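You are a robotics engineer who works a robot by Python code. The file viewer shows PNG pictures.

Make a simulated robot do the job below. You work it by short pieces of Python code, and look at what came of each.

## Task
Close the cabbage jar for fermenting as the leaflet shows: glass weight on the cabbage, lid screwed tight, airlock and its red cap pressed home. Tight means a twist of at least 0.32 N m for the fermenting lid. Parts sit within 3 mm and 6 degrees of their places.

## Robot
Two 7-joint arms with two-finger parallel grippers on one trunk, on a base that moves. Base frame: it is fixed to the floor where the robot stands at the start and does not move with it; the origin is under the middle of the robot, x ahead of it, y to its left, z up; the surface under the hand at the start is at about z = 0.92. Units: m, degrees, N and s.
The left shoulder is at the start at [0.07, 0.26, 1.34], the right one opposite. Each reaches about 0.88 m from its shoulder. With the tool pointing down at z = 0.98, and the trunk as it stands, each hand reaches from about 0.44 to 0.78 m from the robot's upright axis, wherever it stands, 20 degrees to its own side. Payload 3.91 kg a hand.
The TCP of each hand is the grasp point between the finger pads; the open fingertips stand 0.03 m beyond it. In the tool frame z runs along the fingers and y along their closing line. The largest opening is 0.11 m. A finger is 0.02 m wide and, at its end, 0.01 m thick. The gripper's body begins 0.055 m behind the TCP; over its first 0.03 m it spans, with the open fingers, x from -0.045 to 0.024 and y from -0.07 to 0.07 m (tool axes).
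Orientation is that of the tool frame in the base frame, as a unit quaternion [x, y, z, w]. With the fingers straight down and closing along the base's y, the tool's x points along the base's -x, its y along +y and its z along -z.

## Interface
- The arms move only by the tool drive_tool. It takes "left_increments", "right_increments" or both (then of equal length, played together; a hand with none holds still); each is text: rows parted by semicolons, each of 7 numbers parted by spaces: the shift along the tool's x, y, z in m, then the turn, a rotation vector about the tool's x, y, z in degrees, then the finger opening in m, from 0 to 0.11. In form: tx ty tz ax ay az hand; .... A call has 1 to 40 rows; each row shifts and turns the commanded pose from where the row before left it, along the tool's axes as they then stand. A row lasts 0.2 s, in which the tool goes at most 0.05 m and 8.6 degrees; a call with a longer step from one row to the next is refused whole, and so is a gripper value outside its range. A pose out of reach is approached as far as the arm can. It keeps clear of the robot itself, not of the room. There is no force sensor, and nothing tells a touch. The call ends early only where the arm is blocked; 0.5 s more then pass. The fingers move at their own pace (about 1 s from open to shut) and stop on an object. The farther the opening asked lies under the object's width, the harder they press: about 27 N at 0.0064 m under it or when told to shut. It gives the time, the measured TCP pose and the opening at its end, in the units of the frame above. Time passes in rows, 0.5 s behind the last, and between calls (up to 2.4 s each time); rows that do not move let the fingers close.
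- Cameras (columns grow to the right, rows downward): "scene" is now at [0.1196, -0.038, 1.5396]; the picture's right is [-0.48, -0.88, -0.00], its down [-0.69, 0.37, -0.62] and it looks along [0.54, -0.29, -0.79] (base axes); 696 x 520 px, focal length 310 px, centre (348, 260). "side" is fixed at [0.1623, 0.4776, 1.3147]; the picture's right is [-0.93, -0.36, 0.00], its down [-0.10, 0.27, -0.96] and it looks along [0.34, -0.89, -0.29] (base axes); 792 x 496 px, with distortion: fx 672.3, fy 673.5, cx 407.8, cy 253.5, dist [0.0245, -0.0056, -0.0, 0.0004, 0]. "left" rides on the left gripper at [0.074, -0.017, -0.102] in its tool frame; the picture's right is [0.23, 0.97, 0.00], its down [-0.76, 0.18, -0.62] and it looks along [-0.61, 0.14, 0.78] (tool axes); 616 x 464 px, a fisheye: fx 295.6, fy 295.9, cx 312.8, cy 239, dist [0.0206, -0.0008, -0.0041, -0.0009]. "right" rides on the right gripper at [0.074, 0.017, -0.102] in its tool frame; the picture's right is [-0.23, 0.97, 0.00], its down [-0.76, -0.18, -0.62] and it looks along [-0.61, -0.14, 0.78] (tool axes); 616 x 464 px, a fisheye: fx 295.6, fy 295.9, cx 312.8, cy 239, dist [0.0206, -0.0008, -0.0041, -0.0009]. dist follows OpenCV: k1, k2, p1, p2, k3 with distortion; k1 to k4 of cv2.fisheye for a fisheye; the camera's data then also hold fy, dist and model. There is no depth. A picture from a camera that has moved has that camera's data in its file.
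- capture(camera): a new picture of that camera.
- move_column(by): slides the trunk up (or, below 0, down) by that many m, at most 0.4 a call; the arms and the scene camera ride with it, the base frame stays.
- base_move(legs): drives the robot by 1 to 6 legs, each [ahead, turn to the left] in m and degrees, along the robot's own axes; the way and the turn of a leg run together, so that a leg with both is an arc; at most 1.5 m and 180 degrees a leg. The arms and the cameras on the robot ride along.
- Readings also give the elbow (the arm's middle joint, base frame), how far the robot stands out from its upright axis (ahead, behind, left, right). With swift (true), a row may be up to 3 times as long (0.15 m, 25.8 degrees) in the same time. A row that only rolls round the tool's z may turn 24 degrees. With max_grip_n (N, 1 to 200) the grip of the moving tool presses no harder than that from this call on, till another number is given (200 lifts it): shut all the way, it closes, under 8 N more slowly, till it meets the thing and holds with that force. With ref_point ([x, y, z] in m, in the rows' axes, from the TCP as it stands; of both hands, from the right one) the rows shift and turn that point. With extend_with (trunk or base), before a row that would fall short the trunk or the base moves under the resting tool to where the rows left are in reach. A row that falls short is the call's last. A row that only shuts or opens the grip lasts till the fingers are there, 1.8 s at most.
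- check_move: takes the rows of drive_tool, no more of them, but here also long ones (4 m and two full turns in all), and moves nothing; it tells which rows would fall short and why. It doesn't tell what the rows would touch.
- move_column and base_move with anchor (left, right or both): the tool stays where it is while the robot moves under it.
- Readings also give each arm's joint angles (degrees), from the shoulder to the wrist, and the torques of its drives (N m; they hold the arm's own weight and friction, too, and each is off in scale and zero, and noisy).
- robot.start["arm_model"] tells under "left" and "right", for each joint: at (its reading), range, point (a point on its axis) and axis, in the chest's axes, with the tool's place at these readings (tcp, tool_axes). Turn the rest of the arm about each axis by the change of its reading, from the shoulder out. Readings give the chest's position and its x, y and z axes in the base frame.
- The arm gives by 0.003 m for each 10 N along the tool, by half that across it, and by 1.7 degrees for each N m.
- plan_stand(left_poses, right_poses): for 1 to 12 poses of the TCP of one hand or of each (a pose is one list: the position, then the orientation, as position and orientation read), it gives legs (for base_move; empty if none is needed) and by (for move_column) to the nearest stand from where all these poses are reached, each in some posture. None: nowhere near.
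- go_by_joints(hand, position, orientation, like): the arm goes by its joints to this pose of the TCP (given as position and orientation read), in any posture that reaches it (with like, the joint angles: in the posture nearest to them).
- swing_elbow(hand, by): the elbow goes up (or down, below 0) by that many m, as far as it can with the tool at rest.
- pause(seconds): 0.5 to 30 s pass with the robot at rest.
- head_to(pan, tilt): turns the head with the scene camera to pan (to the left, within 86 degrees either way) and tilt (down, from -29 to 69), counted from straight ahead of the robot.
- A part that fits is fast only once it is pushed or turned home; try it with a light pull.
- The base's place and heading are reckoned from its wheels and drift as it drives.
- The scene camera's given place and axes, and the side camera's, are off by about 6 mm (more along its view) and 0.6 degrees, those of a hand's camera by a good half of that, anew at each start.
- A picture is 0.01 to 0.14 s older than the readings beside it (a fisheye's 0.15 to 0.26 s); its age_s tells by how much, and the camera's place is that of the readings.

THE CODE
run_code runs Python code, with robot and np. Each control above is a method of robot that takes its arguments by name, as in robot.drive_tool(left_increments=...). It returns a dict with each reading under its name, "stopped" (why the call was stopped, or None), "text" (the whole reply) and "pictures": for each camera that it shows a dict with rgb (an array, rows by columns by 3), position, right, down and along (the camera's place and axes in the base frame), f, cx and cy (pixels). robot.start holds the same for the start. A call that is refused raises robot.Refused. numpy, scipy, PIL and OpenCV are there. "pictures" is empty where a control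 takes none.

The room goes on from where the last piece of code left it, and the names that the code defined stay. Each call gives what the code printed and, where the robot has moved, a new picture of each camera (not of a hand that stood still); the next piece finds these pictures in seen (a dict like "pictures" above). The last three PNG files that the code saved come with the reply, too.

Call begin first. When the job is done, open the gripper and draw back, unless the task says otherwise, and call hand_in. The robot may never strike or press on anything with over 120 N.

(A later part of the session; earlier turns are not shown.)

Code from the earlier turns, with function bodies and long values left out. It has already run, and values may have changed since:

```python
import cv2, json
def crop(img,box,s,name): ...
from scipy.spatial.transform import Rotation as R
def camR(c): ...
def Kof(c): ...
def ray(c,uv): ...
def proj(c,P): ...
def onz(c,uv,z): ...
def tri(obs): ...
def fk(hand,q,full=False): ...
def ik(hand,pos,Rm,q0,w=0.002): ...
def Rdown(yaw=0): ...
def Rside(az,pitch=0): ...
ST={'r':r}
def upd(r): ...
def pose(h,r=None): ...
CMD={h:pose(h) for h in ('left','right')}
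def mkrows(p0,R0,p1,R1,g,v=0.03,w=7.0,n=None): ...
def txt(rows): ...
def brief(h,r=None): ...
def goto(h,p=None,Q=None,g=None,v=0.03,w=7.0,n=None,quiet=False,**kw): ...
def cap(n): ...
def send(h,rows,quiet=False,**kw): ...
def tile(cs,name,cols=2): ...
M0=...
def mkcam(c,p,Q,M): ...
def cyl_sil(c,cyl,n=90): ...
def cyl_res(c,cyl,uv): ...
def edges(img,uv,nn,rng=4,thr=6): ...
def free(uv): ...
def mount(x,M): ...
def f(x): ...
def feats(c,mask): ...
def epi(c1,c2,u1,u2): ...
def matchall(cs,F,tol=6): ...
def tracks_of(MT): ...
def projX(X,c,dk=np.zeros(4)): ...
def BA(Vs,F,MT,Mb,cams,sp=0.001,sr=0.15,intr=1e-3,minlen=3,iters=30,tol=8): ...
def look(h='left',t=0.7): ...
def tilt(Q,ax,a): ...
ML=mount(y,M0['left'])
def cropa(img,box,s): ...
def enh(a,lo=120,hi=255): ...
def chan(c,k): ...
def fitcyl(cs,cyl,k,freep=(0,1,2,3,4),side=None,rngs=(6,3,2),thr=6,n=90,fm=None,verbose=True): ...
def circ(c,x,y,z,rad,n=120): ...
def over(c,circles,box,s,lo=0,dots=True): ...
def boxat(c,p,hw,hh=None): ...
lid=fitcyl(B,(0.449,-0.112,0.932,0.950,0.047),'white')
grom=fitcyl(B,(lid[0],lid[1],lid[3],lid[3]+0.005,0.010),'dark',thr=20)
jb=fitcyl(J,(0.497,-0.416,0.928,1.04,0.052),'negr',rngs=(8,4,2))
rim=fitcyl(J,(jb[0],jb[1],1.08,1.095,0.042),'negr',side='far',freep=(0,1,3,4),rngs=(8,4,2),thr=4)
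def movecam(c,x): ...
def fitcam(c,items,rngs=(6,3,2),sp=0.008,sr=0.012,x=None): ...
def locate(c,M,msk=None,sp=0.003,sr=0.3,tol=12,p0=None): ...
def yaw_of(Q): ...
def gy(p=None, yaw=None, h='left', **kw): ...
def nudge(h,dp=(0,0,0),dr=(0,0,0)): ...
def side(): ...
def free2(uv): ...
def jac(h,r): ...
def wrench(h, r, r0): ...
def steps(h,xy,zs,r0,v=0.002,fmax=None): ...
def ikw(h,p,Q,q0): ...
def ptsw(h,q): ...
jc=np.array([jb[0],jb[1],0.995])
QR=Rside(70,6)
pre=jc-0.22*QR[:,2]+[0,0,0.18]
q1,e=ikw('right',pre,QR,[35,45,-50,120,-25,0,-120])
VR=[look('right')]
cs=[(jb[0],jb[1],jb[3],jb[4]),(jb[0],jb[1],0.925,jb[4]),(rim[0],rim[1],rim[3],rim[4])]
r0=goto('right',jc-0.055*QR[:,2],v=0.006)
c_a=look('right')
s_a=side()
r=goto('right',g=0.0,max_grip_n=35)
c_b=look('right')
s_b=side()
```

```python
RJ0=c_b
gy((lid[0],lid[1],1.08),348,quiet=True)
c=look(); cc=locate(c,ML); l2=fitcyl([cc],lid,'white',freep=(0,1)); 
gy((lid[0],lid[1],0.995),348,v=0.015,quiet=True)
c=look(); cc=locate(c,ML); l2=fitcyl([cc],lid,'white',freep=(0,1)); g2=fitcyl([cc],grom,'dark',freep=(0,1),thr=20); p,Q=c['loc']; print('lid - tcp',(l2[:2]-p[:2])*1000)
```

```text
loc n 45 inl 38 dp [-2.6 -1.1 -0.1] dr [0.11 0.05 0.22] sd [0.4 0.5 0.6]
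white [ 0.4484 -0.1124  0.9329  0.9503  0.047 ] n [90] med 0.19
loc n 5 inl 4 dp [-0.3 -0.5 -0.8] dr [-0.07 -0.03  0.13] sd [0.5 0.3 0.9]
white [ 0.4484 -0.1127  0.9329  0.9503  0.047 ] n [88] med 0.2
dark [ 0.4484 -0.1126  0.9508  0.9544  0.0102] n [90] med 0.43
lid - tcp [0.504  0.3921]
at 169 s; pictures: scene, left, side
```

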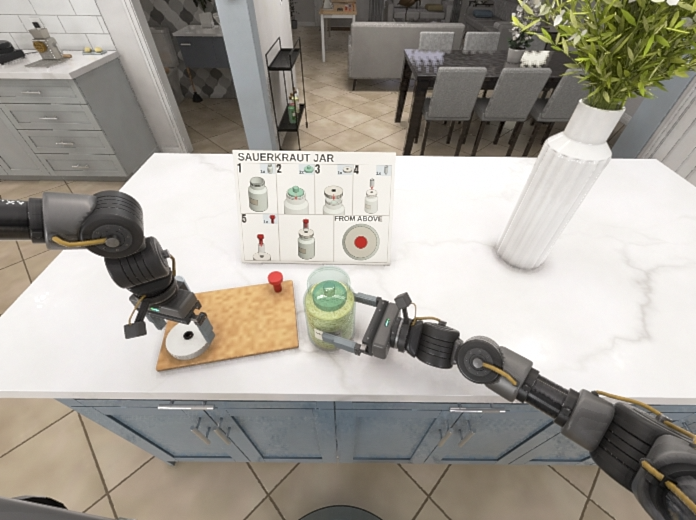

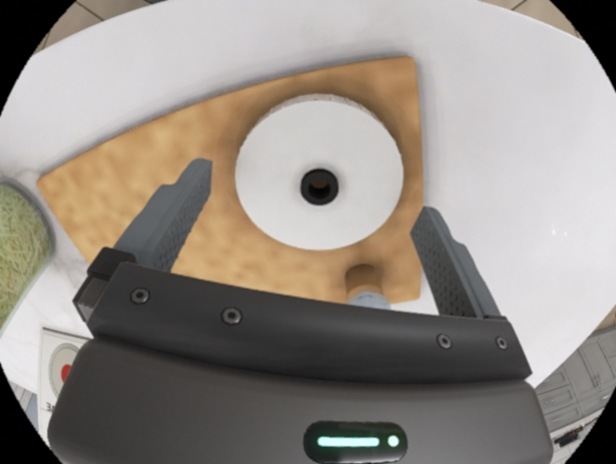

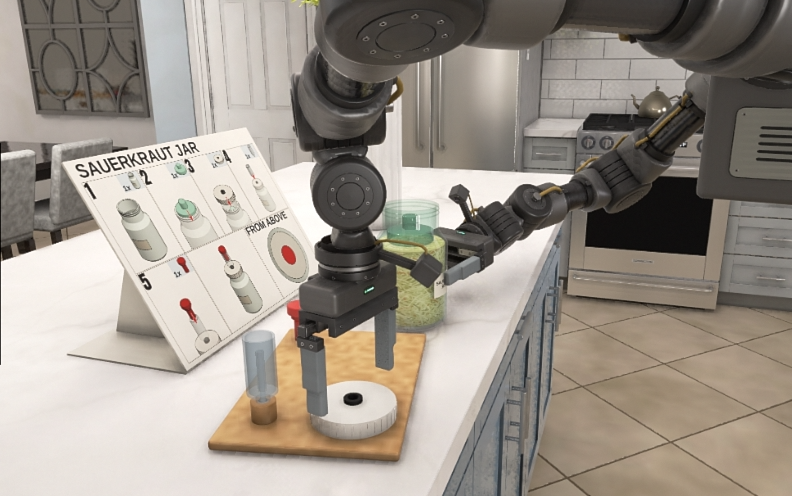

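```python
gy((lid[0]+0.0005,lid[1]+0.0004,0.9655),348,v=0.006)
c=look(); cc=mkcam(c,*c['cmd'],ML)
l2=fitcyl([cc],lid,'white',freep=(0,1)); print('lid - tcp',(l2[:2]-CMD['left'][0][:2])*1000)
goto('left',g=0.0,max_grip_n=20); upd(robot.pause(seconds=0.5)); brief('left'); brief('right')
cL0=look(); 
p=CMD['left'][0].copy()
gy((p[0],p[1],0.985),348,v=0.005,quiet=True)
gy((p[0],p[1],1.17),348,v=0.025)
cL1=look()
tile([cL0,cL1],'a.png')
```

```text
left p [ 0.4471 -0.1132  0.9643] err mm [-1.6 -1.  -1.2] rot err [0.01 0.11 0.29] w 0.1098 
   q [95.9, 55.1, -124.4, 109.9, -60.9, -6.4, 136.1] tau [16.8, -1.3, 5.51, 1.32, 0.31, -0.16, -0.04] chest z 1.3417 stopped None
white [ 0.4489 -0.1113  0.9329  0.9503  0.047 ] n [84] med 0.26
lid - tcp [0.1711 0.9081]
left p [ 0.447  -0.1124  0.9652] err mm [-1.7 -0.2 -0.3] rot err [-0.    0.    0.29] w 0.0916 
   q [95.8, 55.1, -124.4, 110.1, -61.0, -6.6, 136.3] tau [16.32, 0.0, 5.05, 1.1, 0.13, -0.14, -0.04] chest z 1.3417 stopped None
left p [ 0.447  -0.1123  0.9652] err mm [-1.7 -0.1 -0.3] rot err [-0.    0.    0.29] w 0.0916 
   q [95.8, 55.2, -124.4, 110.1, -61.0, -6.6, 136.3] tau [15.86, -1.41, 5.32, 0.88, 0.05, -0.16, -0.03] chest z 1.3417 stopped None
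right p [ 0.4816 -0.4607  0.9981] err mm [ 0.8  0.6 -1.3] rot err [ 0.03  0.15 -0.13] w 0.1064 
   q [39.2, 23.9, -70.4, 91.9, -12.3, 8.1, -137.3] tau [14.68, -0.71, 5.03, 3.41, 1.51, 0.98, 0.02] chest z 1.3417 stopped None
left p [ 0.4472 -0.1117  1.1682] err mm [-1.5  0.5 -1.8] rot err [-0.11  0.01  0.29] w 0.0916 
   q [128.1, 56.4, -125.1, 118.9, -78.4, 16.5, 141.8] tau [14.24, -7.9, 5.43, -1.76, 0.12, -0.15, 0.03] chest z 1.3409 stopped None
at 177 s; pictures: scene, left, side, a.png
```

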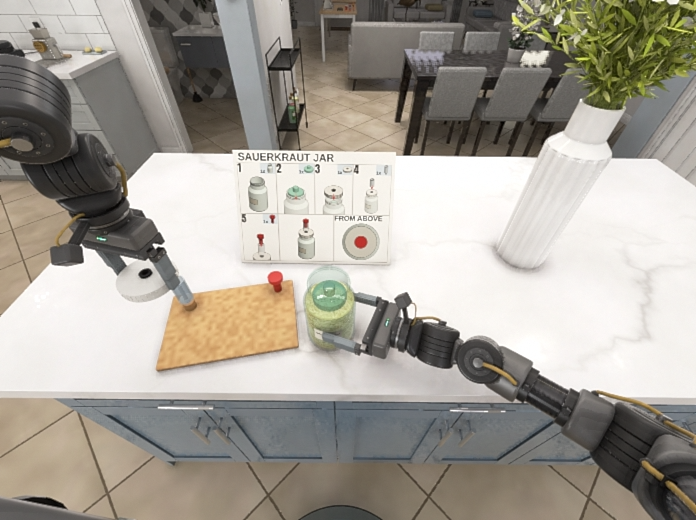

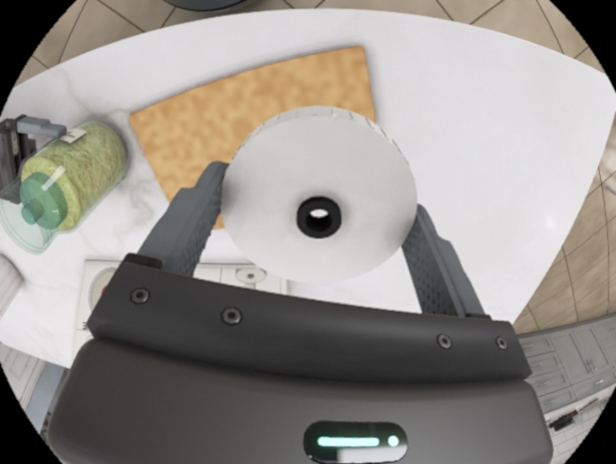

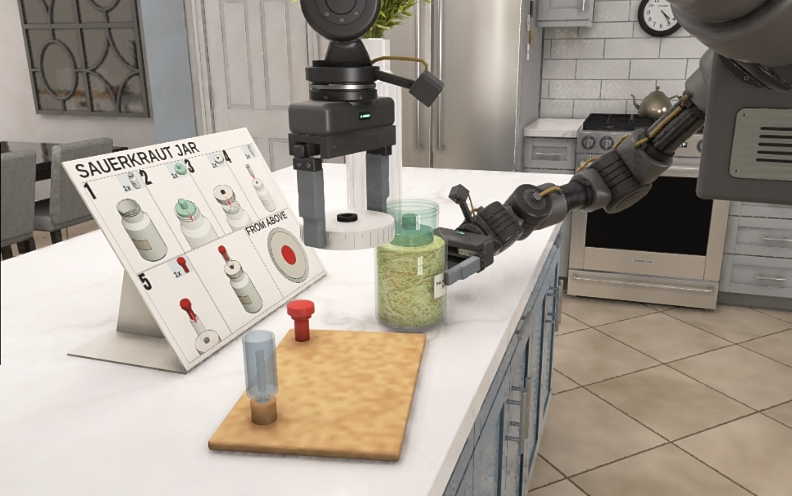

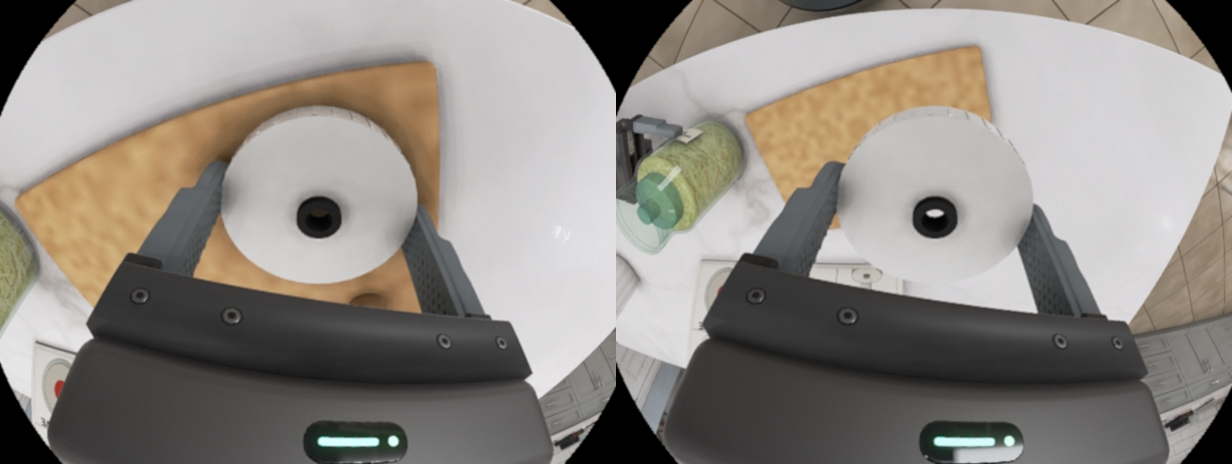

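```python
def toolcam(c): return mkcam(c,np.zeros(3),Rdown(0),ML)
lt=fitcyl([toolcam(cL0)],(0,0,-0.032,-0.015,0.047),'white',freep=(0,1,3))
gt=fitcyl([toolcam(cL1)],(0,0,lt[3],lt[3]+0.004,0.0102),'dark',freep=(0,1),thr=20)
gy((jb[0],jb[1],1.17),335,v=0.025,quiet=True)
gy((jb[0],jb[1],1.140),335,v=0.008)
c=look(); cc=locate(c,ML); p,Q=c['loc']
j2=fitcyl([cc],jb,'negr',freep=(0,1),side='near',rngs=(3,2))
lc=p+Q@Rdown(0).T@np.array([lt[0],lt[1],-0.032]); print('lid bottom centre',lc,'jar',j2[:2],jb[:2])
s_=side(); cr=cap('right')
cs=[(jb[0],jb[1],jb[3],jb[4]),(jb[0],jb[1],jb[2],jb[4]),(rim[0],rim[1],rim[3],rim[4]),(lc[0],lc[1],lc[2],0.047)]
tile([over(cc,cs,boxat(cc,(jb[0],jb[1],1.06),100),3),over(s_,[],boxat(s_,(jb[0],jb[1],1.09),50),6)],'a.png')
```

```text
white [ 0.0006  0.0001 -0.032  -0.0147  0.047 ] n [83] med 0.12
dark [ 0.001   0.0001 -0.0147 -0.0107  0.0102] n [90] med 0.42
left p [ 0.4948 -0.4218  1.1384] err mm [-0.3  0.2 -1.6] rot err [ 0.02  0.11 -0.07] w 0.0916 
   q [113.5, 11.6, -114.4, 99.4, -67.1, 19.7, 157.6] tau [21.29, 1.83, 5.78, -2.19, 0.2, -0.22, 0.0] chest z 1.3397 stopped None
loc n 83 inl 71 dp [-0.7  1.7 -1.4] dr [-0.02 -0.02 -0.09] sd [0.5 0.5 0.9]
negr [ 0.495  -0.4213  0.9256  1.0449  0.0547] n [19] med 0.37
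lid bottom centre [ 0.4949 -0.4206  1.1066] jar [ 0.495  -0.4213] [ 0.4951 -0.422 ]
at 182 s; pictures: scene, left, side, a.png
```

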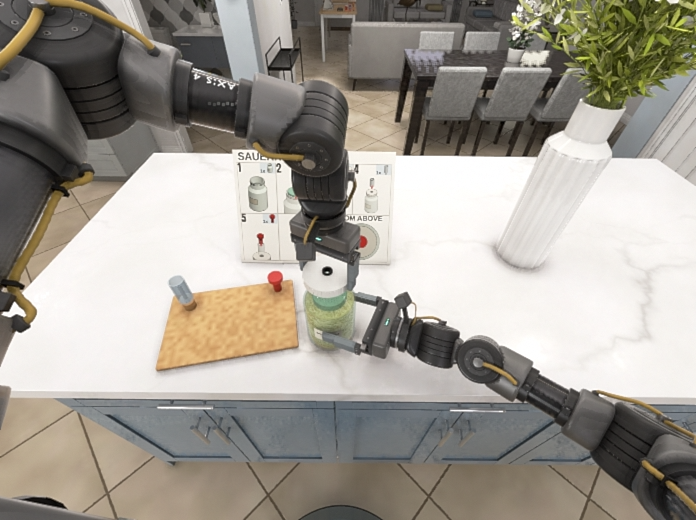

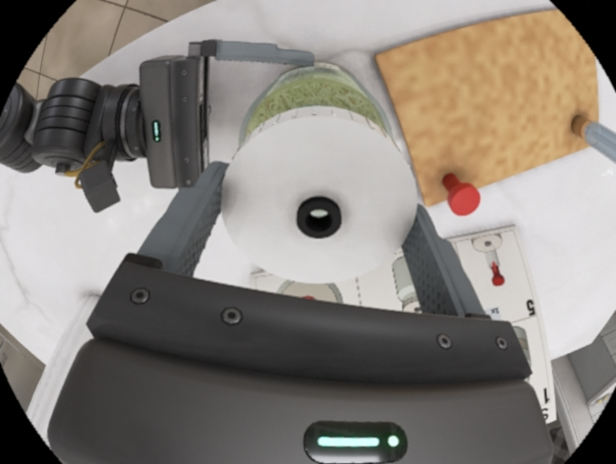

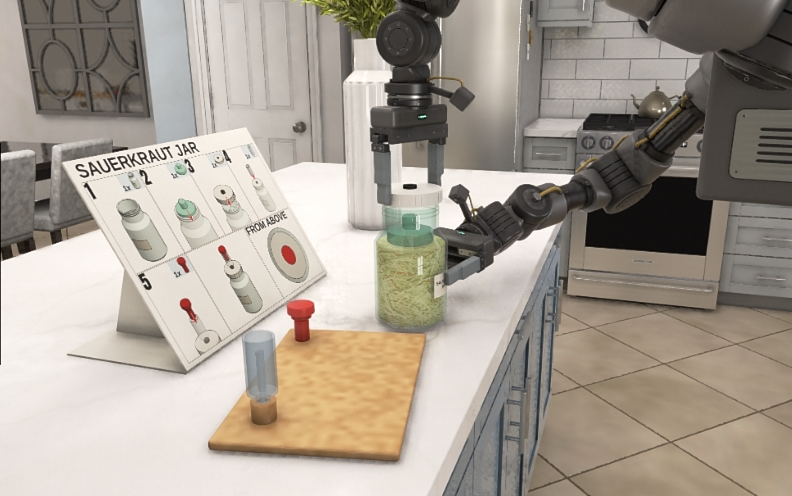

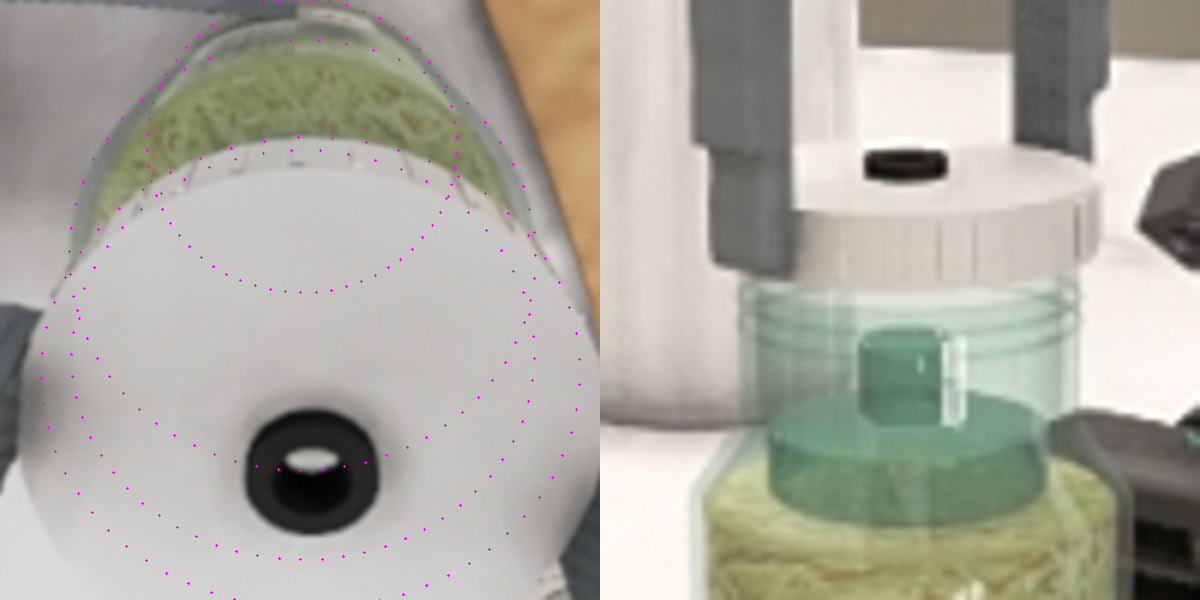

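```python
xy=(jb[0]+0.0001,jb[1]-0.0007)
r0=gy((*xy,1.134),335,v=0.003)
steps('left',xy,[1.131,1.128,1.126,1.124,1.122,1.120,1.118,1.116,1.114,1.112],r0,fmax=6)
c=look(); cc=locate(c,ML); p,Q=c['loc']; print('tcp',p)
s_=side(); cr=cap('right')
tile([cropa(cr['rgb'],(130,0,430,300),2),over(s_,[],boxat(s_,(jb[0],jb[1],1.09),50),6)],'a.png')
```

```text
left p [ 0.4946 -0.423   1.1336] err mm [-0.6 -0.3 -0.4] rot err [ 0.02  0.11 -0.07] w 0.0916 
   q [112.6, 11.3, -114.5, 99.3, -66.9, 18.9, 157.8] tau [21.64, 0.67, 5.5, -2.57, 0.01, -0.02, -0.04] chest z 1.3401 stopped None
z 1.1310 lag mm [-1.1  0.5 -0.2] F [-2.3  1.1 -0.4] M [-0.47 -0.52  0.02] w 0.0916
z 1.1280 lag mm [-0.3  0.5 -1.3] F [-1.4  1.  -0.4] M [-0.34 -0.29 -0.03] w 0.0916
z 1.1260 lag mm [ 0.   0.2 -0.4] F [-0.2  1.5 -0.4] M [-0.31 -0.2   0.02] w 0.0917
z 1.1240 lag mm [0.1 0.  0.8] F [-1.1  1.5 -2.2] M [-0.41 -0.43  0.01] w 0.0917
z 1.1220 lag mm [0.1 0.  2.7] F [ -1.6   0.6 -11.3] M [-0.38 -0.49 -0.01] w 0.0917
loc n 83 inl 67 dp [-0.8  0.7  1. ] dr [ 0.1  -0.09 -0.1 ] sd [0.4 0.4 0.9]
tcp [ 0.4944 -0.422   1.123 ]
at 187 s; pictures: scene, left, side, a.png
```

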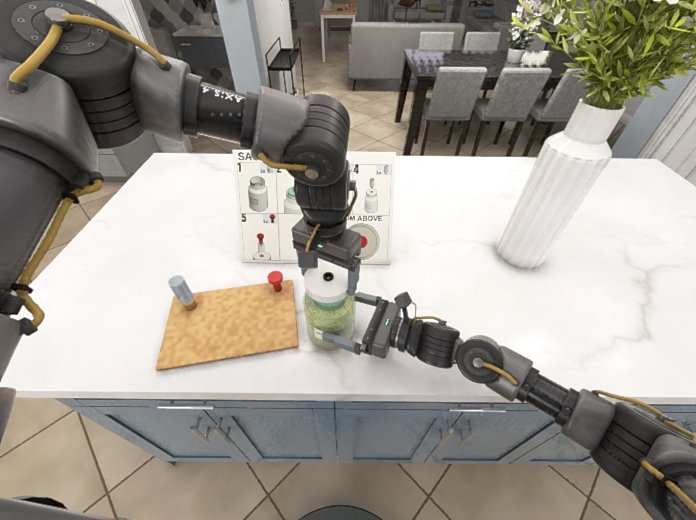

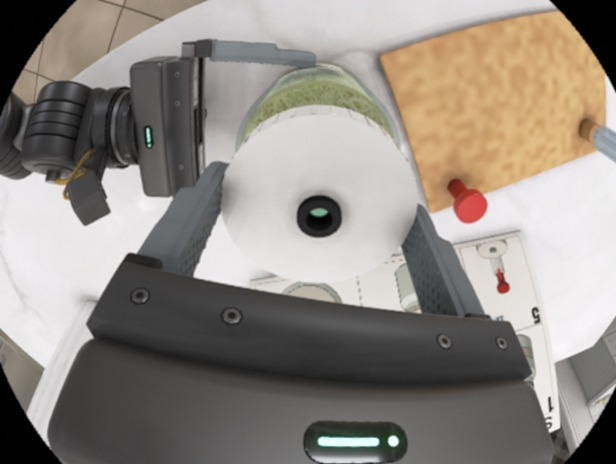

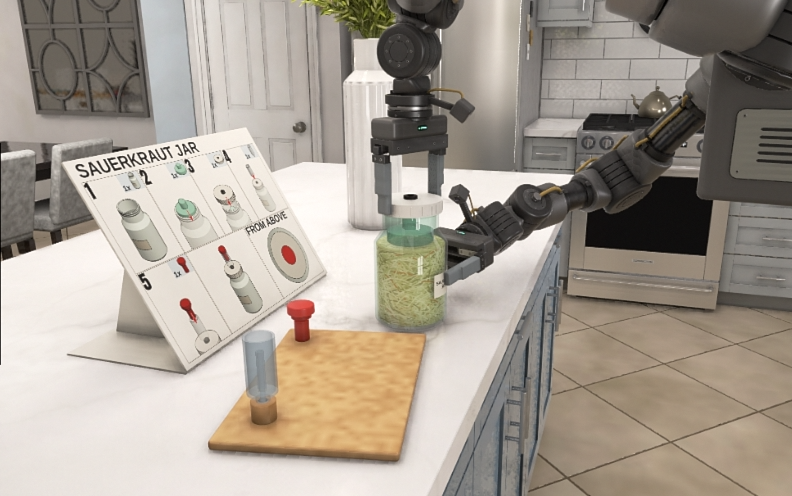

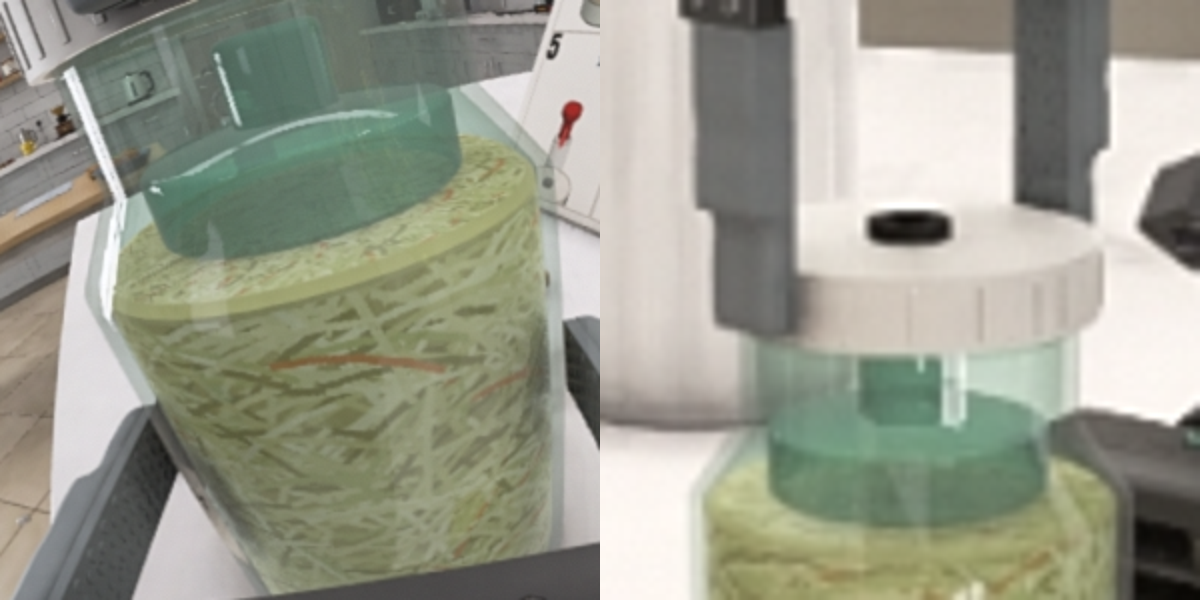

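```python
def jarshift(c,ref=None):
    ref=ref or RJ0
    a=cv2.cvtColor(ref['rgb'],cv2.COLOR_RGB2GRAY).astype(np.float32)[160:230,255:360]; b=cv2.cvtColor(c['rgb'],cv2.COLOR_RGB2GRAY).astype(np.float32)[130:260,195:420]
    m=cv2.matchTemplate(b,a,cv2.TM_CCOEFF_NORMED); _,v,_,l=cv2.minMaxLoc(m); return (l[0]-60,l[1]-30,round(v,2))
RL0=r0; LOG=[]; TOT=[0]
def screw(step,n,tmax=0.3,press=0.002,w=5):
    for i in range(n):
        p,Q=CMD['left']; yaw=yaw_of(Q)-step
        if yaw<14: print('end of stroke'); break
        zs=[l[1] for l in LOG[-2:]] or [1.124]
        z=min(p[2]+0.001,max(p[2]-0.001,np.mean(zs)-press))
        r=gy((xy[0],xy[1],z),yaw,w=w,quiet=True); TOT[0]+=step
        F_=wrench('left',r,RL0); pm,Qm=pose('left'); t7=r['left_joint torques'][6]
        LOG.append((TOT[0],pm[2],t7))
        print('turn',TOT[0],'yaw %.0f'%yaw,'lagyaw %.1f'%(yaw_of(Qm)-yaw),'zc %.4f z %.4f'%(z,pm[2]),'xy',((pm[:2]-xy)*1000).round(1),'F',F_[:3].round(0),'t7',t7,'j7',r['left_joint angles'][6],'w',r['left_gripper_width'],r['right_gripper_width'],'jar',jarshift(cap('right')))
        if abs(t7)>tmax: print('torque up'); return True
    return False
goto('left',g=0.0,max_grip_n=15,quiet=True)
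screw(12,10)
s_=side(); cr=cap('right'); c=look()
tile([cropa(cr['rgb'],(130,0,430,300),2),over(s_,[],boxat(s_,(jb[0],jb[1],1.09),50),6)],'a.png')
```

```text
turn 12 yaw 323 lagyaw 0.5 zc 1.1220 z 1.1246 xy [0.1 0. ] F [ -2.   0. -10.] t7 -0.07 j7 146.8 w 0.0917 0.1064 jar (0, 0, 0.99)
turn 24 yaw 311 lagyaw 0.6 zc 1.1226 z 1.1245 xy [0. 0.] F [-3.  1. -5.] t7 -0.08 j7 135.3 w 0.0917 0.1064 jar (0, 0, 0.99)
turn 36 yaw 299 lagyaw 0.3 zc 1.1226 z 1.1243 xy [0.1 0. ] F [-1.  0. -5.] t7 -0.15 j7 123.3 w 0.0917 0.1064 jar (0, 0, 0.99)
turn 48 yaw 287 lagyaw 0.2 zc 1.1224 z 1.1231 xy [-0.5 -0.3] F [-0. -2. -9.] t7 -0.12 j7 112.1 w 0.0917 0.1064 jar (0, 0, 0.99)
turn 60 yaw 275 lagyaw 0.4 zc 1.1217 z 1.1230 xy [-0.4 -0.3] F [ 0. -2. -8.] t7 -0.04 j7 100.4 w 0.0917 0.1064 jar (0, 0, 0.99)
turn 72 yaw 263 lagyaw 0.4 zc 1.1211 z 1.1228 xy [-0.4 -0.3] F [  2.   0. -12.] t7 -0.07 j7 89.0 w 0.0917 0.1064 jar (0, 0, 0.99)
turn 84 yaw 251 lagyaw 0.6 zc 1.1209 z 1.1226 xy [-0.5 -0.3] F [ -2.   2. -11.] t7 -0.11 j7 77.9 w 0.0917 0.1064 jar (0, 0, 0.99)
turn 96 yaw 239 lagyaw 0.5 zc 1.1207 z 1.1236 xy [-0.5 -0.7] F [ -1.  -1. -13.] t7 -0.04 j7 66.2 w 0.0917 0.1064 jar (0, 0, 0.99)
turn 108 yaw 227 lagyaw 0.5 zc 1.1211 z 1.1235 xy [-0.4 -0.7] F [  1.   1. -12.] t7 0.02 j7 54.6 w 0.0917 0.1064 jar (0, 0, 0.99)
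turn 120 yaw 215 lagyaw 0.6 zc 1.1215 z 1.1233 xy [-0.5 -0.8] F [ -0.  -1. -10.] t7 -0.16 j7 42.7 w 0.0917 0.1064 jar (0, 0, 0.99)
at 198 s; pictures: scene, left, side, a.png
```

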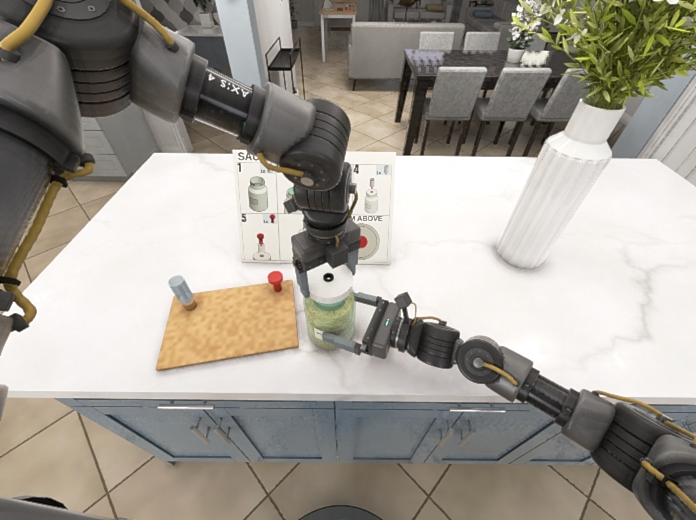

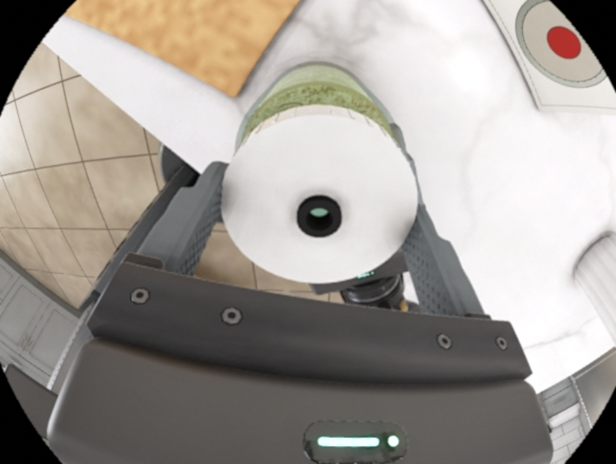

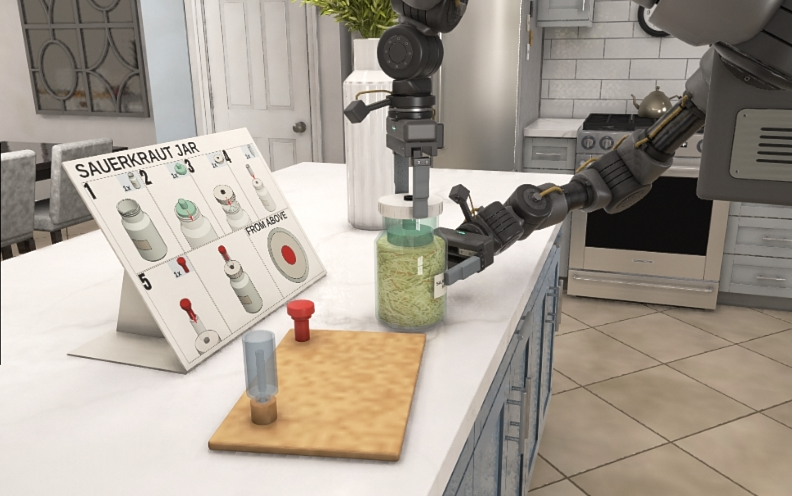

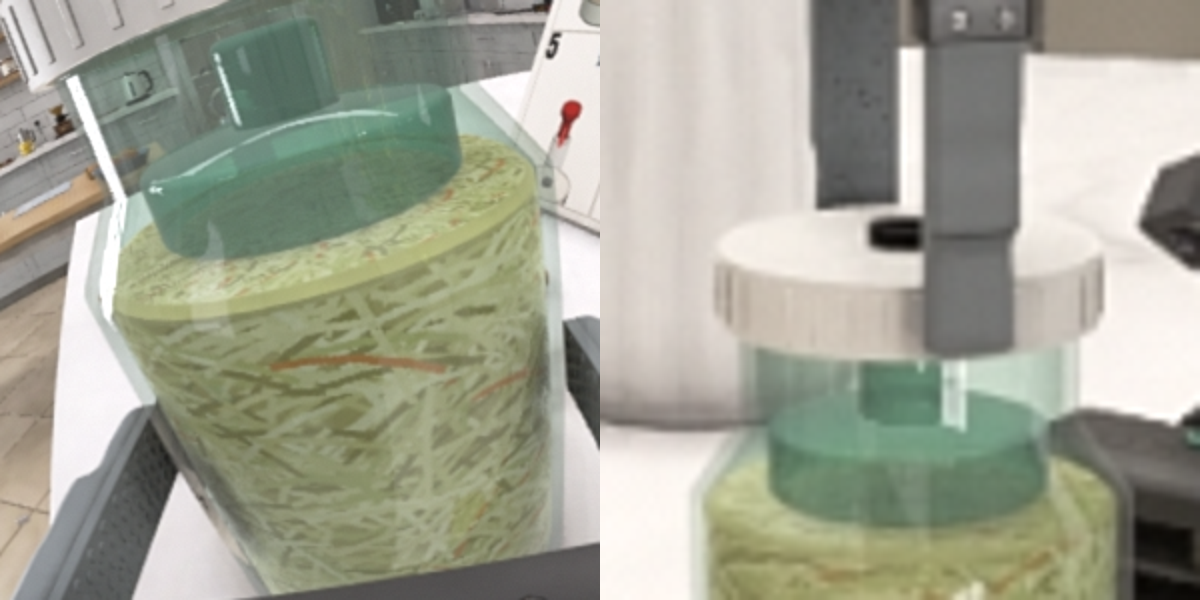

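```python
screw(8,26,tmax=0.28,press=0.0015,w=4)
s_=side(); cr=cap('right'); c=look()
tile([cropa(cr['rgb'],(130,0,430,300),2),over(s_,[],boxat(s_,(jb[0],jb[1],1.09),50),6)],'a.png')
```

```text
turn 128 yaw 207 lagyaw 0.5 zc 1.1219 z 1.1231 xy [-0.5 -0.8] F [ 0. -0. -7.] t7 -0.06 j7 35.0 w 0.0917 0.1064 jar (0, 0, 0.99)
turn 136 yaw 199 lagyaw 0.3 zc 1.1217 z 1.1241 xy [-0.3 -0.8] F [-1.  2. -7.] t7 -0.14 j7 26.0 w 0.0917 0.1064 jar (0, 0, 0.99)
turn 144 yaw 191 lagyaw 0.7 zc 1.1221 z 1.1240 xy [-0.3 -0.8] F [-1.  0. -7.] t7 -0.1 j7 18.8 w 0.0917 0.1064 jar (0, 0, 0.99)
turn 152 yaw 183 lagyaw 0.2 zc 1.1225 z 1.1239 xy [-0.2 -0.8] F [-1. -1. -7.] t7 -0.1 j7 10.5 w 0.0917 0.1064 jar (0, 0, 0.99)
turn 160 yaw 175 lagyaw 0.5 zc 1.1224 z 1.1238 xy [-0.3 -0.8] F [ 0. -2. -5.] t7 -0.08 j7 2.6 w 0.0917 0.1064 jar (0, 0, 0.99)
turn 168 yaw 167 lagyaw 0.5 zc 1.1223 z 1.1237 xy [-0.3 -0.8] F [ 1.  2. -7.] t7 -0.06 j7 -5.2 w 0.0917 0.1064 jar (0, 0, 0.99)
turn 176 yaw 159 lagyaw 0.3 zc 1.1222 z 1.1236 xy [-0.3 -0.8] F [ 2. -4. -5.] t7 -0.09 j7 -14.3 w 0.0917 0.1064 jar (0, 0, 0.99)
turn 184 yaw 151 lagyaw 0.2 zc 1.1221 z 1.1211 xy [-1.1  0.5] F [-1. -1. -8.] t7 -0.07 j7 -21.8 w 0.0917 0.1064 jar (0, 0, 0.99)
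turn 192 yaw 143 lagyaw 0.3 zc 1.1211 z 1.1210 xy [-1.1  0.5] F [ 2. -1. -7.] t7 -0.12 j7 -29.5 w 0.0917 0.1064 jar (0, 0, 0.99)
turn 200 yaw 135 lagyaw 0.2 zc 1.1201 z 1.1209 xy [-1.2  0.5] F [-1. -2. -7.] t7 -0.09 j7 -37.8 w 0.0917 0.1064 jar (0, 0, 0.99)
turn 208 yaw 127 lagyaw 0.3 zc 1.1195 z 1.1207 xy [-1.1  0.6] F [-0.  1. -9.] t7 -0.18 j7 -45.6 w 0.0917 0.1064 jar (0, 0, 0.99)
turn 216 yaw 119 lagyaw 0.5 zc 1.1193 z 1.1206 xy [-1.1  0.6] F [  1.  -1. -12.] t7 -0.09 j7 -53.1 w 0.0917 0.1064 jar (0, 0, 0.99)
turn 224 yaw 111 lagyaw 0.5 zc 1.1191 z 1.1209 xy [-1.9  0.8] F [  4.  -1. -12.] t7 -0.14 j7 -61.2 w 0.0917 0.1064 jar (0, 0, 0.99)
turn 232 yaw 103 lagyaw 0.5 zc 1.1193 z 1.1208 xy [-1.9  0.8] F [  2.  -2. -10.] t7 -0.06 j7 -68.8 w 0.0917 0.1064 jar (0, 0, 0.99)
turn 240 yaw 95 lagyaw 0.3 zc 1.1193 z 1.1207 xy [-1.9  0.8] F [ -0.   0. -10.] t7 0.0 j7 -77.7 w 0.0917 0.1064 jar (0, 0, 0.99)
turn 248 yaw 87 lagyaw 0.4 zc 1.1193 z 1.1206 xy [-1.9  0.8] F [ -1.   0. -12.] t7 -0.18 j7 -85.4 w 0.0917 0.1064 jar (0, 0, 0.99)
turn 256 yaw 79 lagyaw 0.5 zc 1.1191 z 1.1205 xy [-1.9  0.8] F [ -1.  -0. -11.] t7 -0.11 j7 -92.9 w 0.0917 0.1064 jar (0, 0, 0.99)
turn 264 yaw 71 lagyaw 0.4 zc 1.1191 z 1.1204 xy [-1.9  0.8] F [ -1.  -1. -12.] t7 -0.07 j7 -101.3 w 0.0917 0.1064 jar (0, 0, 0.99)
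turn 272 yaw 63 lagyaw 0.4 zc 1.1189 z 1.1213 xy [-0.6  0.2] F [  1.  -0. -12.] t7 -0.08 j7 -109.0 w 0.0917 0.1064 jar (0, 0, 0.99)
turn 280 yaw 55 lagyaw 0.4 zc 1.1193 z 1.1211 xy [-0.6  0.1] F [ -2.  -2. -13.] t7 -0.12 j7 -117.8 w 0.0917 0.1064 jar (0, 0, 0.99)
turn 288 yaw 47 lagyaw 0.4 zc 1.1197 z 1.1210 xy [-0.6  0.1] F [  1.   1. -10.] t7 -0.08 j7 -125.5 w 0.0917 0.1064 jar (0, 0, 0.99)
turn 296 yaw 39 lagyaw 0.4 zc 1.1195 z 1.1209 xy [-0.6  0.1] F [  3.  -2. -10.] t7 -0.09 j7 -133.0 w 0.0917 0.1064 jar (0, 0, 0.99)
turn 304 yaw 31 lagyaw 0.3 zc 1.1195 z 1.1208 xy [-0.6  0.1] F [ 2.  0. -7.] t7 -0.07 j7 -140.6 w 0.0917 0.1064 jar (0, 0, 0.99)
turn 312 yaw 23 lagyaw 0.3 zc 1.1193 z 1.1202 xy [ 0.1 -0.1] F [  1.  -1. -11.] t7 -0.19 j7 -148.3 w 0.0917 0.1064 jar (0, 0, 0.99)
turn 320 yaw 15 lagyaw 0.3 zc 1.1190 z 1.1201 xy [ 0.1 -0.1] F [  2.  -2. -11.] t7 -0.08 j7 -155.8 w 0.0917 0.1064 jar (0, 0, 0.99)
end of stroke
at 220 s; pictures: scene, left, side, a.png
```

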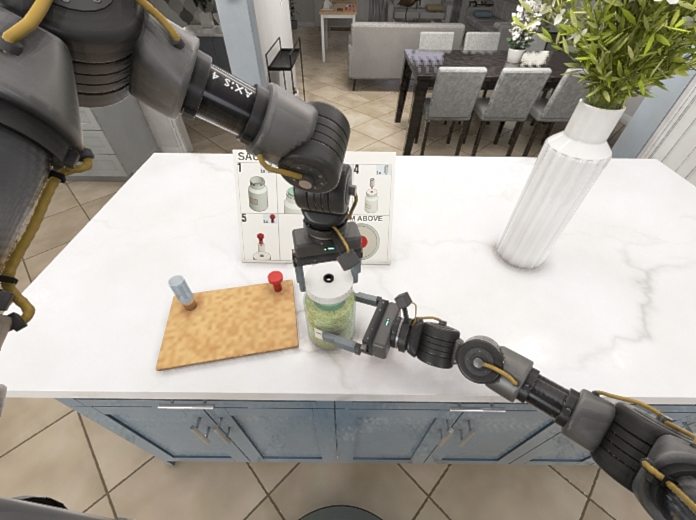

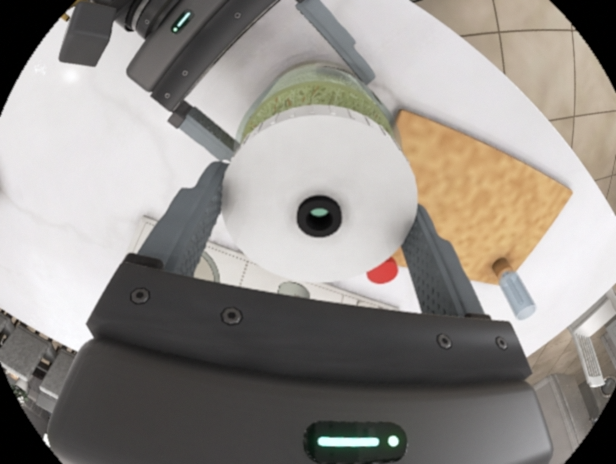

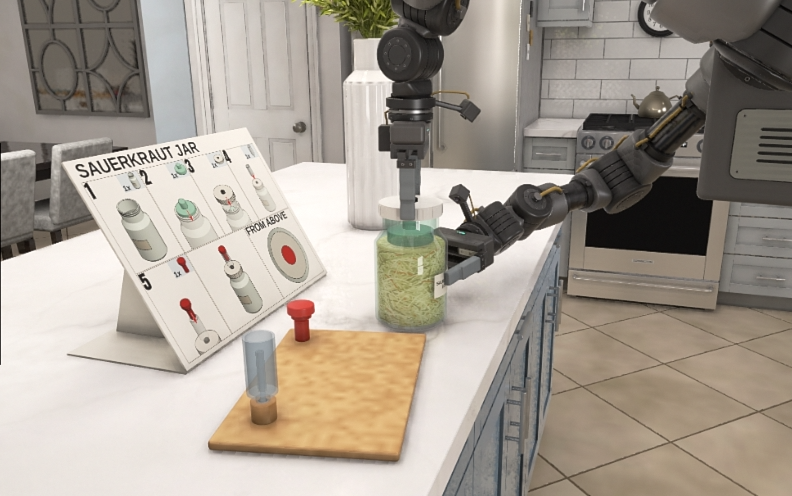

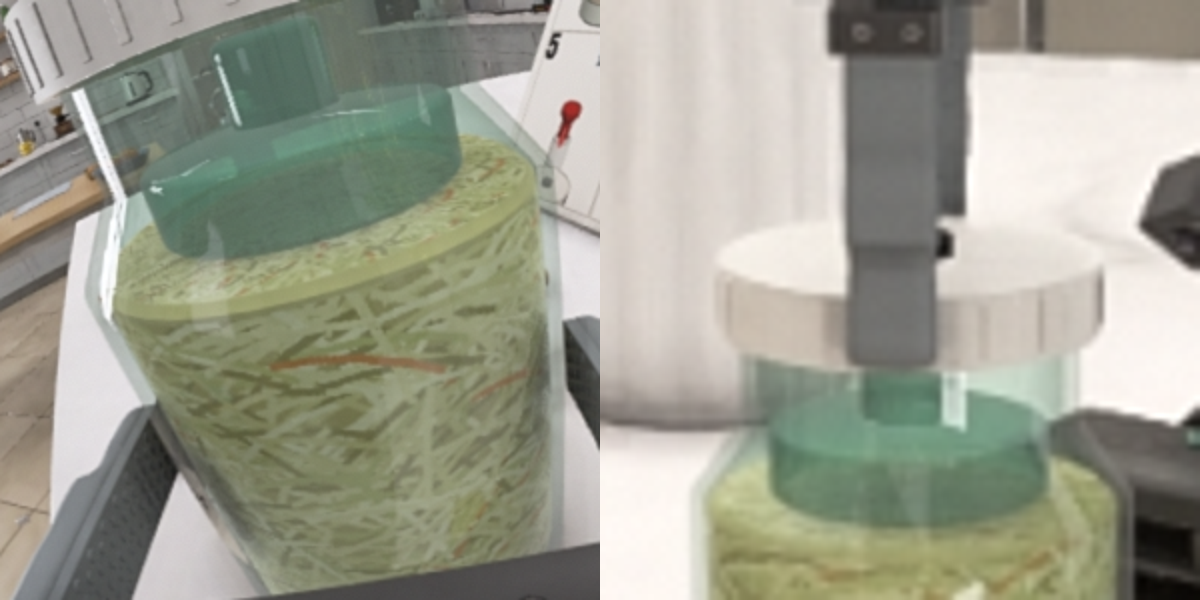

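```python
def regrip(z,N=15):
    gy((xy[0],xy[1],z),None,quiet=True)
    goto('left',g=0.11,quiet=True)
    r=gy((xy[0],xy[1],z),335,quiet=True,w=12)
    c=look(); g_=fitcyl([toolcam(c)],(0,0,lt[3],lt[3]+0.004,0.0102),'dark',freep=(0,1),thr=20)
    goto('left',g=0.0,max_grip_n=N); upd(robot.pause(seconds=0.5))
regrip(1.1203)
screw(8,40,tmax=0.26,press=0.0012,w=4)
s_=side(); cr=cap('right'); c=look()
tile([cropa(cr['rgb'],(130,0,430,300),2),over(s_,[],boxat(s_,(jb[0],jb[1],1.09),50),6)],'a.png')
```

```text
dark [ 0.0014  0.0008 -0.0147 -0.0107  0.0102] n [90] med 0.52
left p [ 0.4949 -0.423   1.1176] err mm [-0.3 -0.3 -2.7] rot err [ 0.2  -0.16  0.04] w 0.0938 
   q [108.4, 12.0, -110.7, 98.6, -71.0, 15.1, 156.6] tau [20.43, -0.74, 6.44, -0.83, 0.98, 0.31, 0.07] chest z 1.3408 stopped None
turn 328 yaw 327 lagyaw 0.2 zc 1.1193 z 1.1175 xy [-0.3 -0.3] F [-5. -2. -1.] t7 0.04 j7 149.2 w 0.0937 0.1064 jar (0, 0, 0.99)
turn 336 yaw 319 lagyaw 0.3 zc 1.1183 z 1.1174 xy [-0.3 -0.4] F [-5. -3. -4.] t7 -0.08 j7 141.5 w 0.0937 0.1064 jar (0, 0, 0.99)
turn 344 yaw 311 lagyaw 0.2 zc 1.1173 z 1.1173 xy [-0.3 -0.3] F [-5.  1. -4.] t7 -0.07 j7 133.6 w 0.0937 0.1064 jar (0, 0, 0.99)
turn 352 yaw 303 lagyaw 0.2 zc 1.1163 z 1.1169 xy [-0.1  0. ] F [-3. -2. -7.] t7 -0.02 j7 125.8 w 0.0938 0.1064 jar (0, 0, 0.99)
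turn 360 yaw 295 lagyaw 0.2 zc 1.1159 z 1.1168 xy [-0.2 -0.1] F [-4. -2. -8.] t7 -0.06 j7 118.0 w 0.0937 0.1064 jar (0, 0, 0.99)
turn 368 yaw 287 lagyaw 0.2 zc 1.1156 z 1.1166 xy [-0.1 -0.1] F [-1. -1. -7.] t7 -0.06 j7 110.7 w 0.0937 0.1064 jar (0, 0, 0.99)
turn 376 yaw 279 lagyaw -0.1 zc 1.1155 z 1.1165 xy [-0.2 -0.1] F [-2. -0. -7.] t7 -0.11 j7 102.7 w 0.0937 0.1064 jar (0, 0, 0.99)
turn 384 yaw 271 lagyaw 0.3 zc 1.1154 z 1.1164 xy [-0.2 -0.1] F [-2. -0. -9.] t7 0.05 j7 95.2 w 0.0937 0.1064 jar (0, 0, 0.99)
turn 392 yaw 263 lagyaw 0.2 zc 1.1152 z 1.1175 xy [-0.8 -0.5] F [-2. -3. -9.] t7 -0.11 j7 87.4 w 0.0937 0.1064 jar (0, 0, 0.99)
turn 400 yaw 255 lagyaw 0.0 zc 1.1158 z 1.1174 xy [-0.9 -0.4] F [-1. -1. -8.] t7 -0.08 j7 79.5 w 0.0937 0.1064 jar (0, 0, 0.99)
turn 408 yaw 247 lagyaw -0.1 zc 1.1162 z 1.1172 xy [-0.9 -0.4] F [-0. -1. -7.] t7 -0.12 j7 72.0 w 0.0937 0.1064 jar (0, 0, 0.99)
turn 416 yaw 239 lagyaw -0.2 zc 1.1161 z 1.1171 xy [-0.9 -0.4] F [-1. -1. -9.] t7 -0.12 j7 64.2 w 0.0937 0.1064 jar (0, 0, 0.99)
turn 424 yaw 231 lagyaw 0.2 zc 1.1159 z 1.1170 xy [-0.9 -0.4] F [-1.  1. -7.] t7 -0.08 j7 56.7 w 0.0937 0.1064 jar (0, 0, 0.99)
turn 432 yaw 223 lagyaw 0.5 zc 1.1158 z 1.1167 xy [-0.6  0.9] F [-0. -1. -7.] t7 -0.32 j7 49.3 w 0.0937 0.1064 jar (0, 0, 0.99)
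torque up
at 242 s; pictures: scene, left, side, a.png
```

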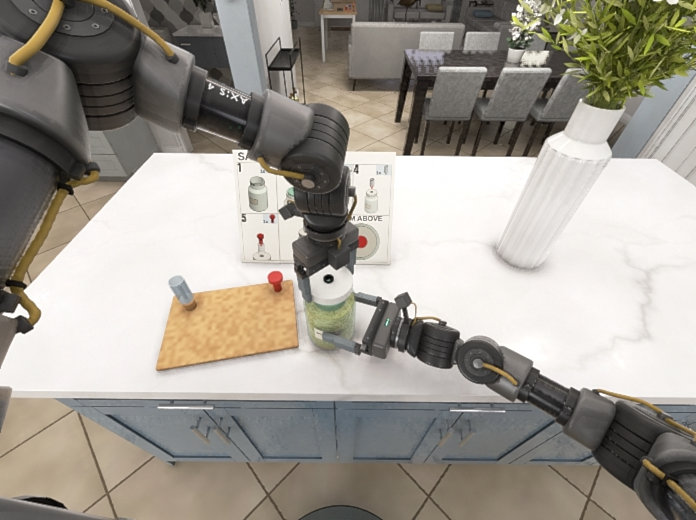

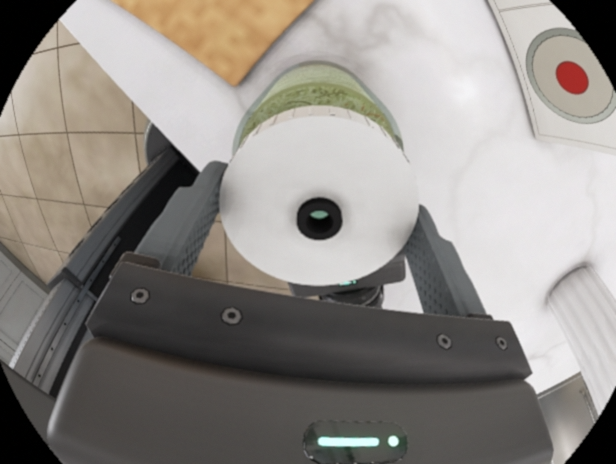

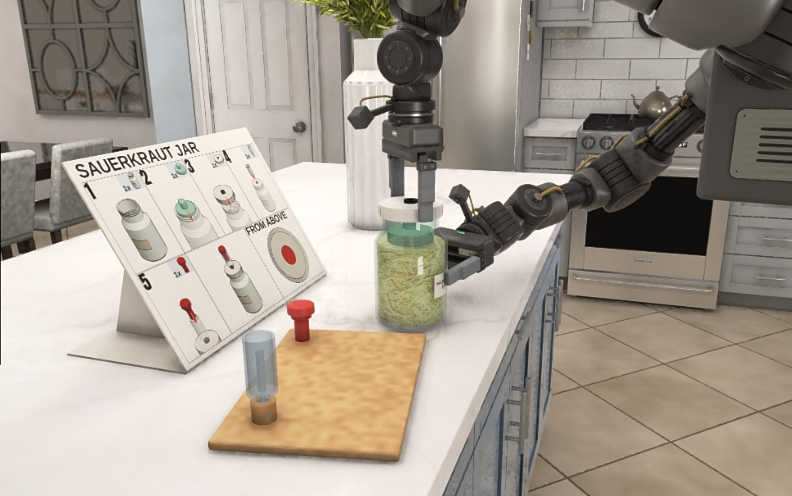

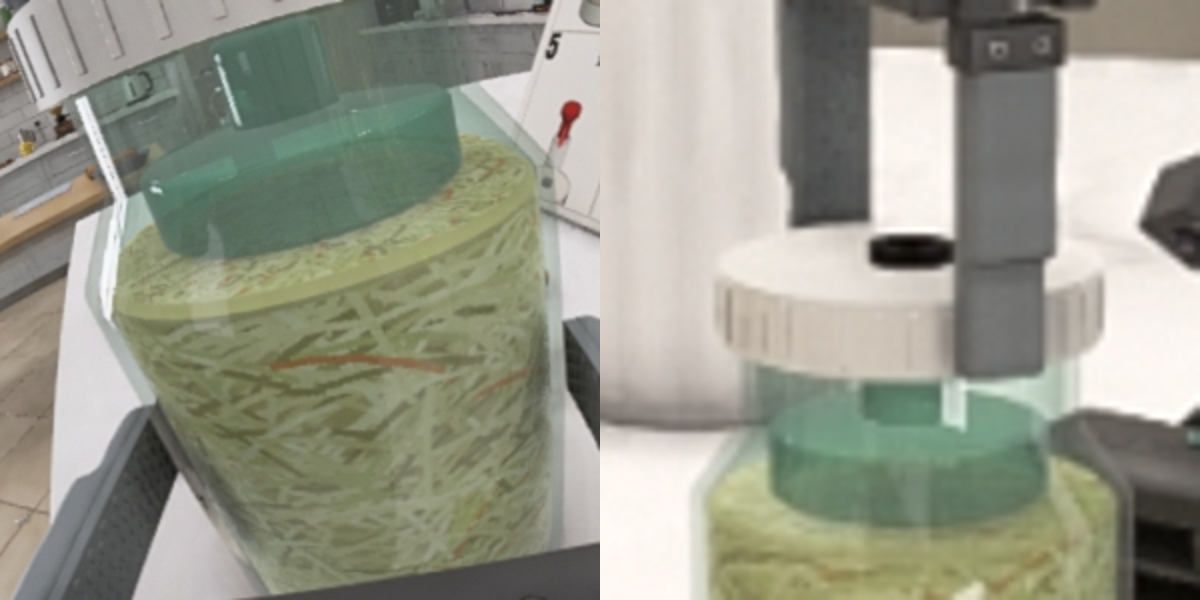

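```python
def t7avg(n=4):
    a=[];b=[]
    for i in range(n):
        r=upd(robot.pause(seconds=0.5)); a.append(r['left_joint torques'][6]); b.append(r['right_joint torques'])
    return np.mean(a),np.mean(b,0)
t,tr0=t7avg(); print(t,tr0)
ims=[cropa(cap('right')['rgb'],(130,0,330,70),4)]
for i in range(12):
    p,Q=CMD['left']; yaw=yaw_of(Q)-2; gy(p,yaw,quiet=True,w=1); TOT[0]+=2
    t,tr=t7avg(2); cr=cap('right')
    print(TOT[0],'t7 %.2f'%t,'lag %.2f'%(yaw_of(pose('left')[1])-yaw),'jar',jarshift(cr),(tr-tr0).round(2)); ims.append(cropa(cr['rgb'],(130,0,330,70),4))
    if t<-0.72: break
tile(ims[:10],'a.png')
```

```text
-0.3125 [15.2025 -1.39    4.96    3.9375  1.62    1.2925  0.07  ]
434 t7 -0.30 lag 0.22 jar (0, 0, 0.99) [-0.21 -0.2   0.04  0.12  0.02  0.02 -0.03]
436 t7 -0.35 lag 0.26 jar (0, 0, 0.99) [-0.07 -0.06  0.18 -0.1   0.05 -0.11  0.01]
438 t7 -0.36 lag 0.34 jar (0, 0, 0.99) [-0.08  0.14  0.23 -0.25  0.09 -0.11 -0.01]
440 t7 -0.51 lag 0.75 jar (0, 0, 0.99) [ 0.19  0.09  0.   -0.06  0.05 -0.15 -0.06]
442 t7 -0.46 lag 0.72 jar (0, 0, 0.99) [ 0.18  0.39  0.12 -0.29  0.05 -0.25 -0.04]
444 t7 -0.54 lag 0.47 jar (0, 0, 0.99) [ 0.2   0.62  0.25 -0.46  0.12 -0.28 -0.05]
446 t7 -0.51 lag 0.91 jar (0, 0, 0.99) [ 0.2   0.53  0.52 -0.27  0.17 -0.26 -0.05]
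448 t7 -0.64 lag 0.54 jar (0, 0, 0.99) [ 0.24  0.42  0.41 -0.13  0.16 -0.1  -0.06]
450 t7 -0.61 lag 0.77 jar (0, 0, 0.99) [ 0.4   0.24  0.27  0.04 -0.    0.09 -0.04]
452 t7 -0.53 lag 0.65 jar (0, 0, 0.99) [ 0.05  0.09  0.17  0.26  0.05  0.3  -0.11]
454 t7 -0.62 lag 0.79 jar (0, 0, 0.99) [ 0.26  0.01  0.2   0.27 -0.1   0.46 -0.1 ]
456 t7 -0.78 lag 0.92 jar (0, 0, 0.99) [-0.01  0.25  0.17  0.07 -0.02  0.54 -0.08]
at 266 s; pictures: scene, left, side, a.png
```

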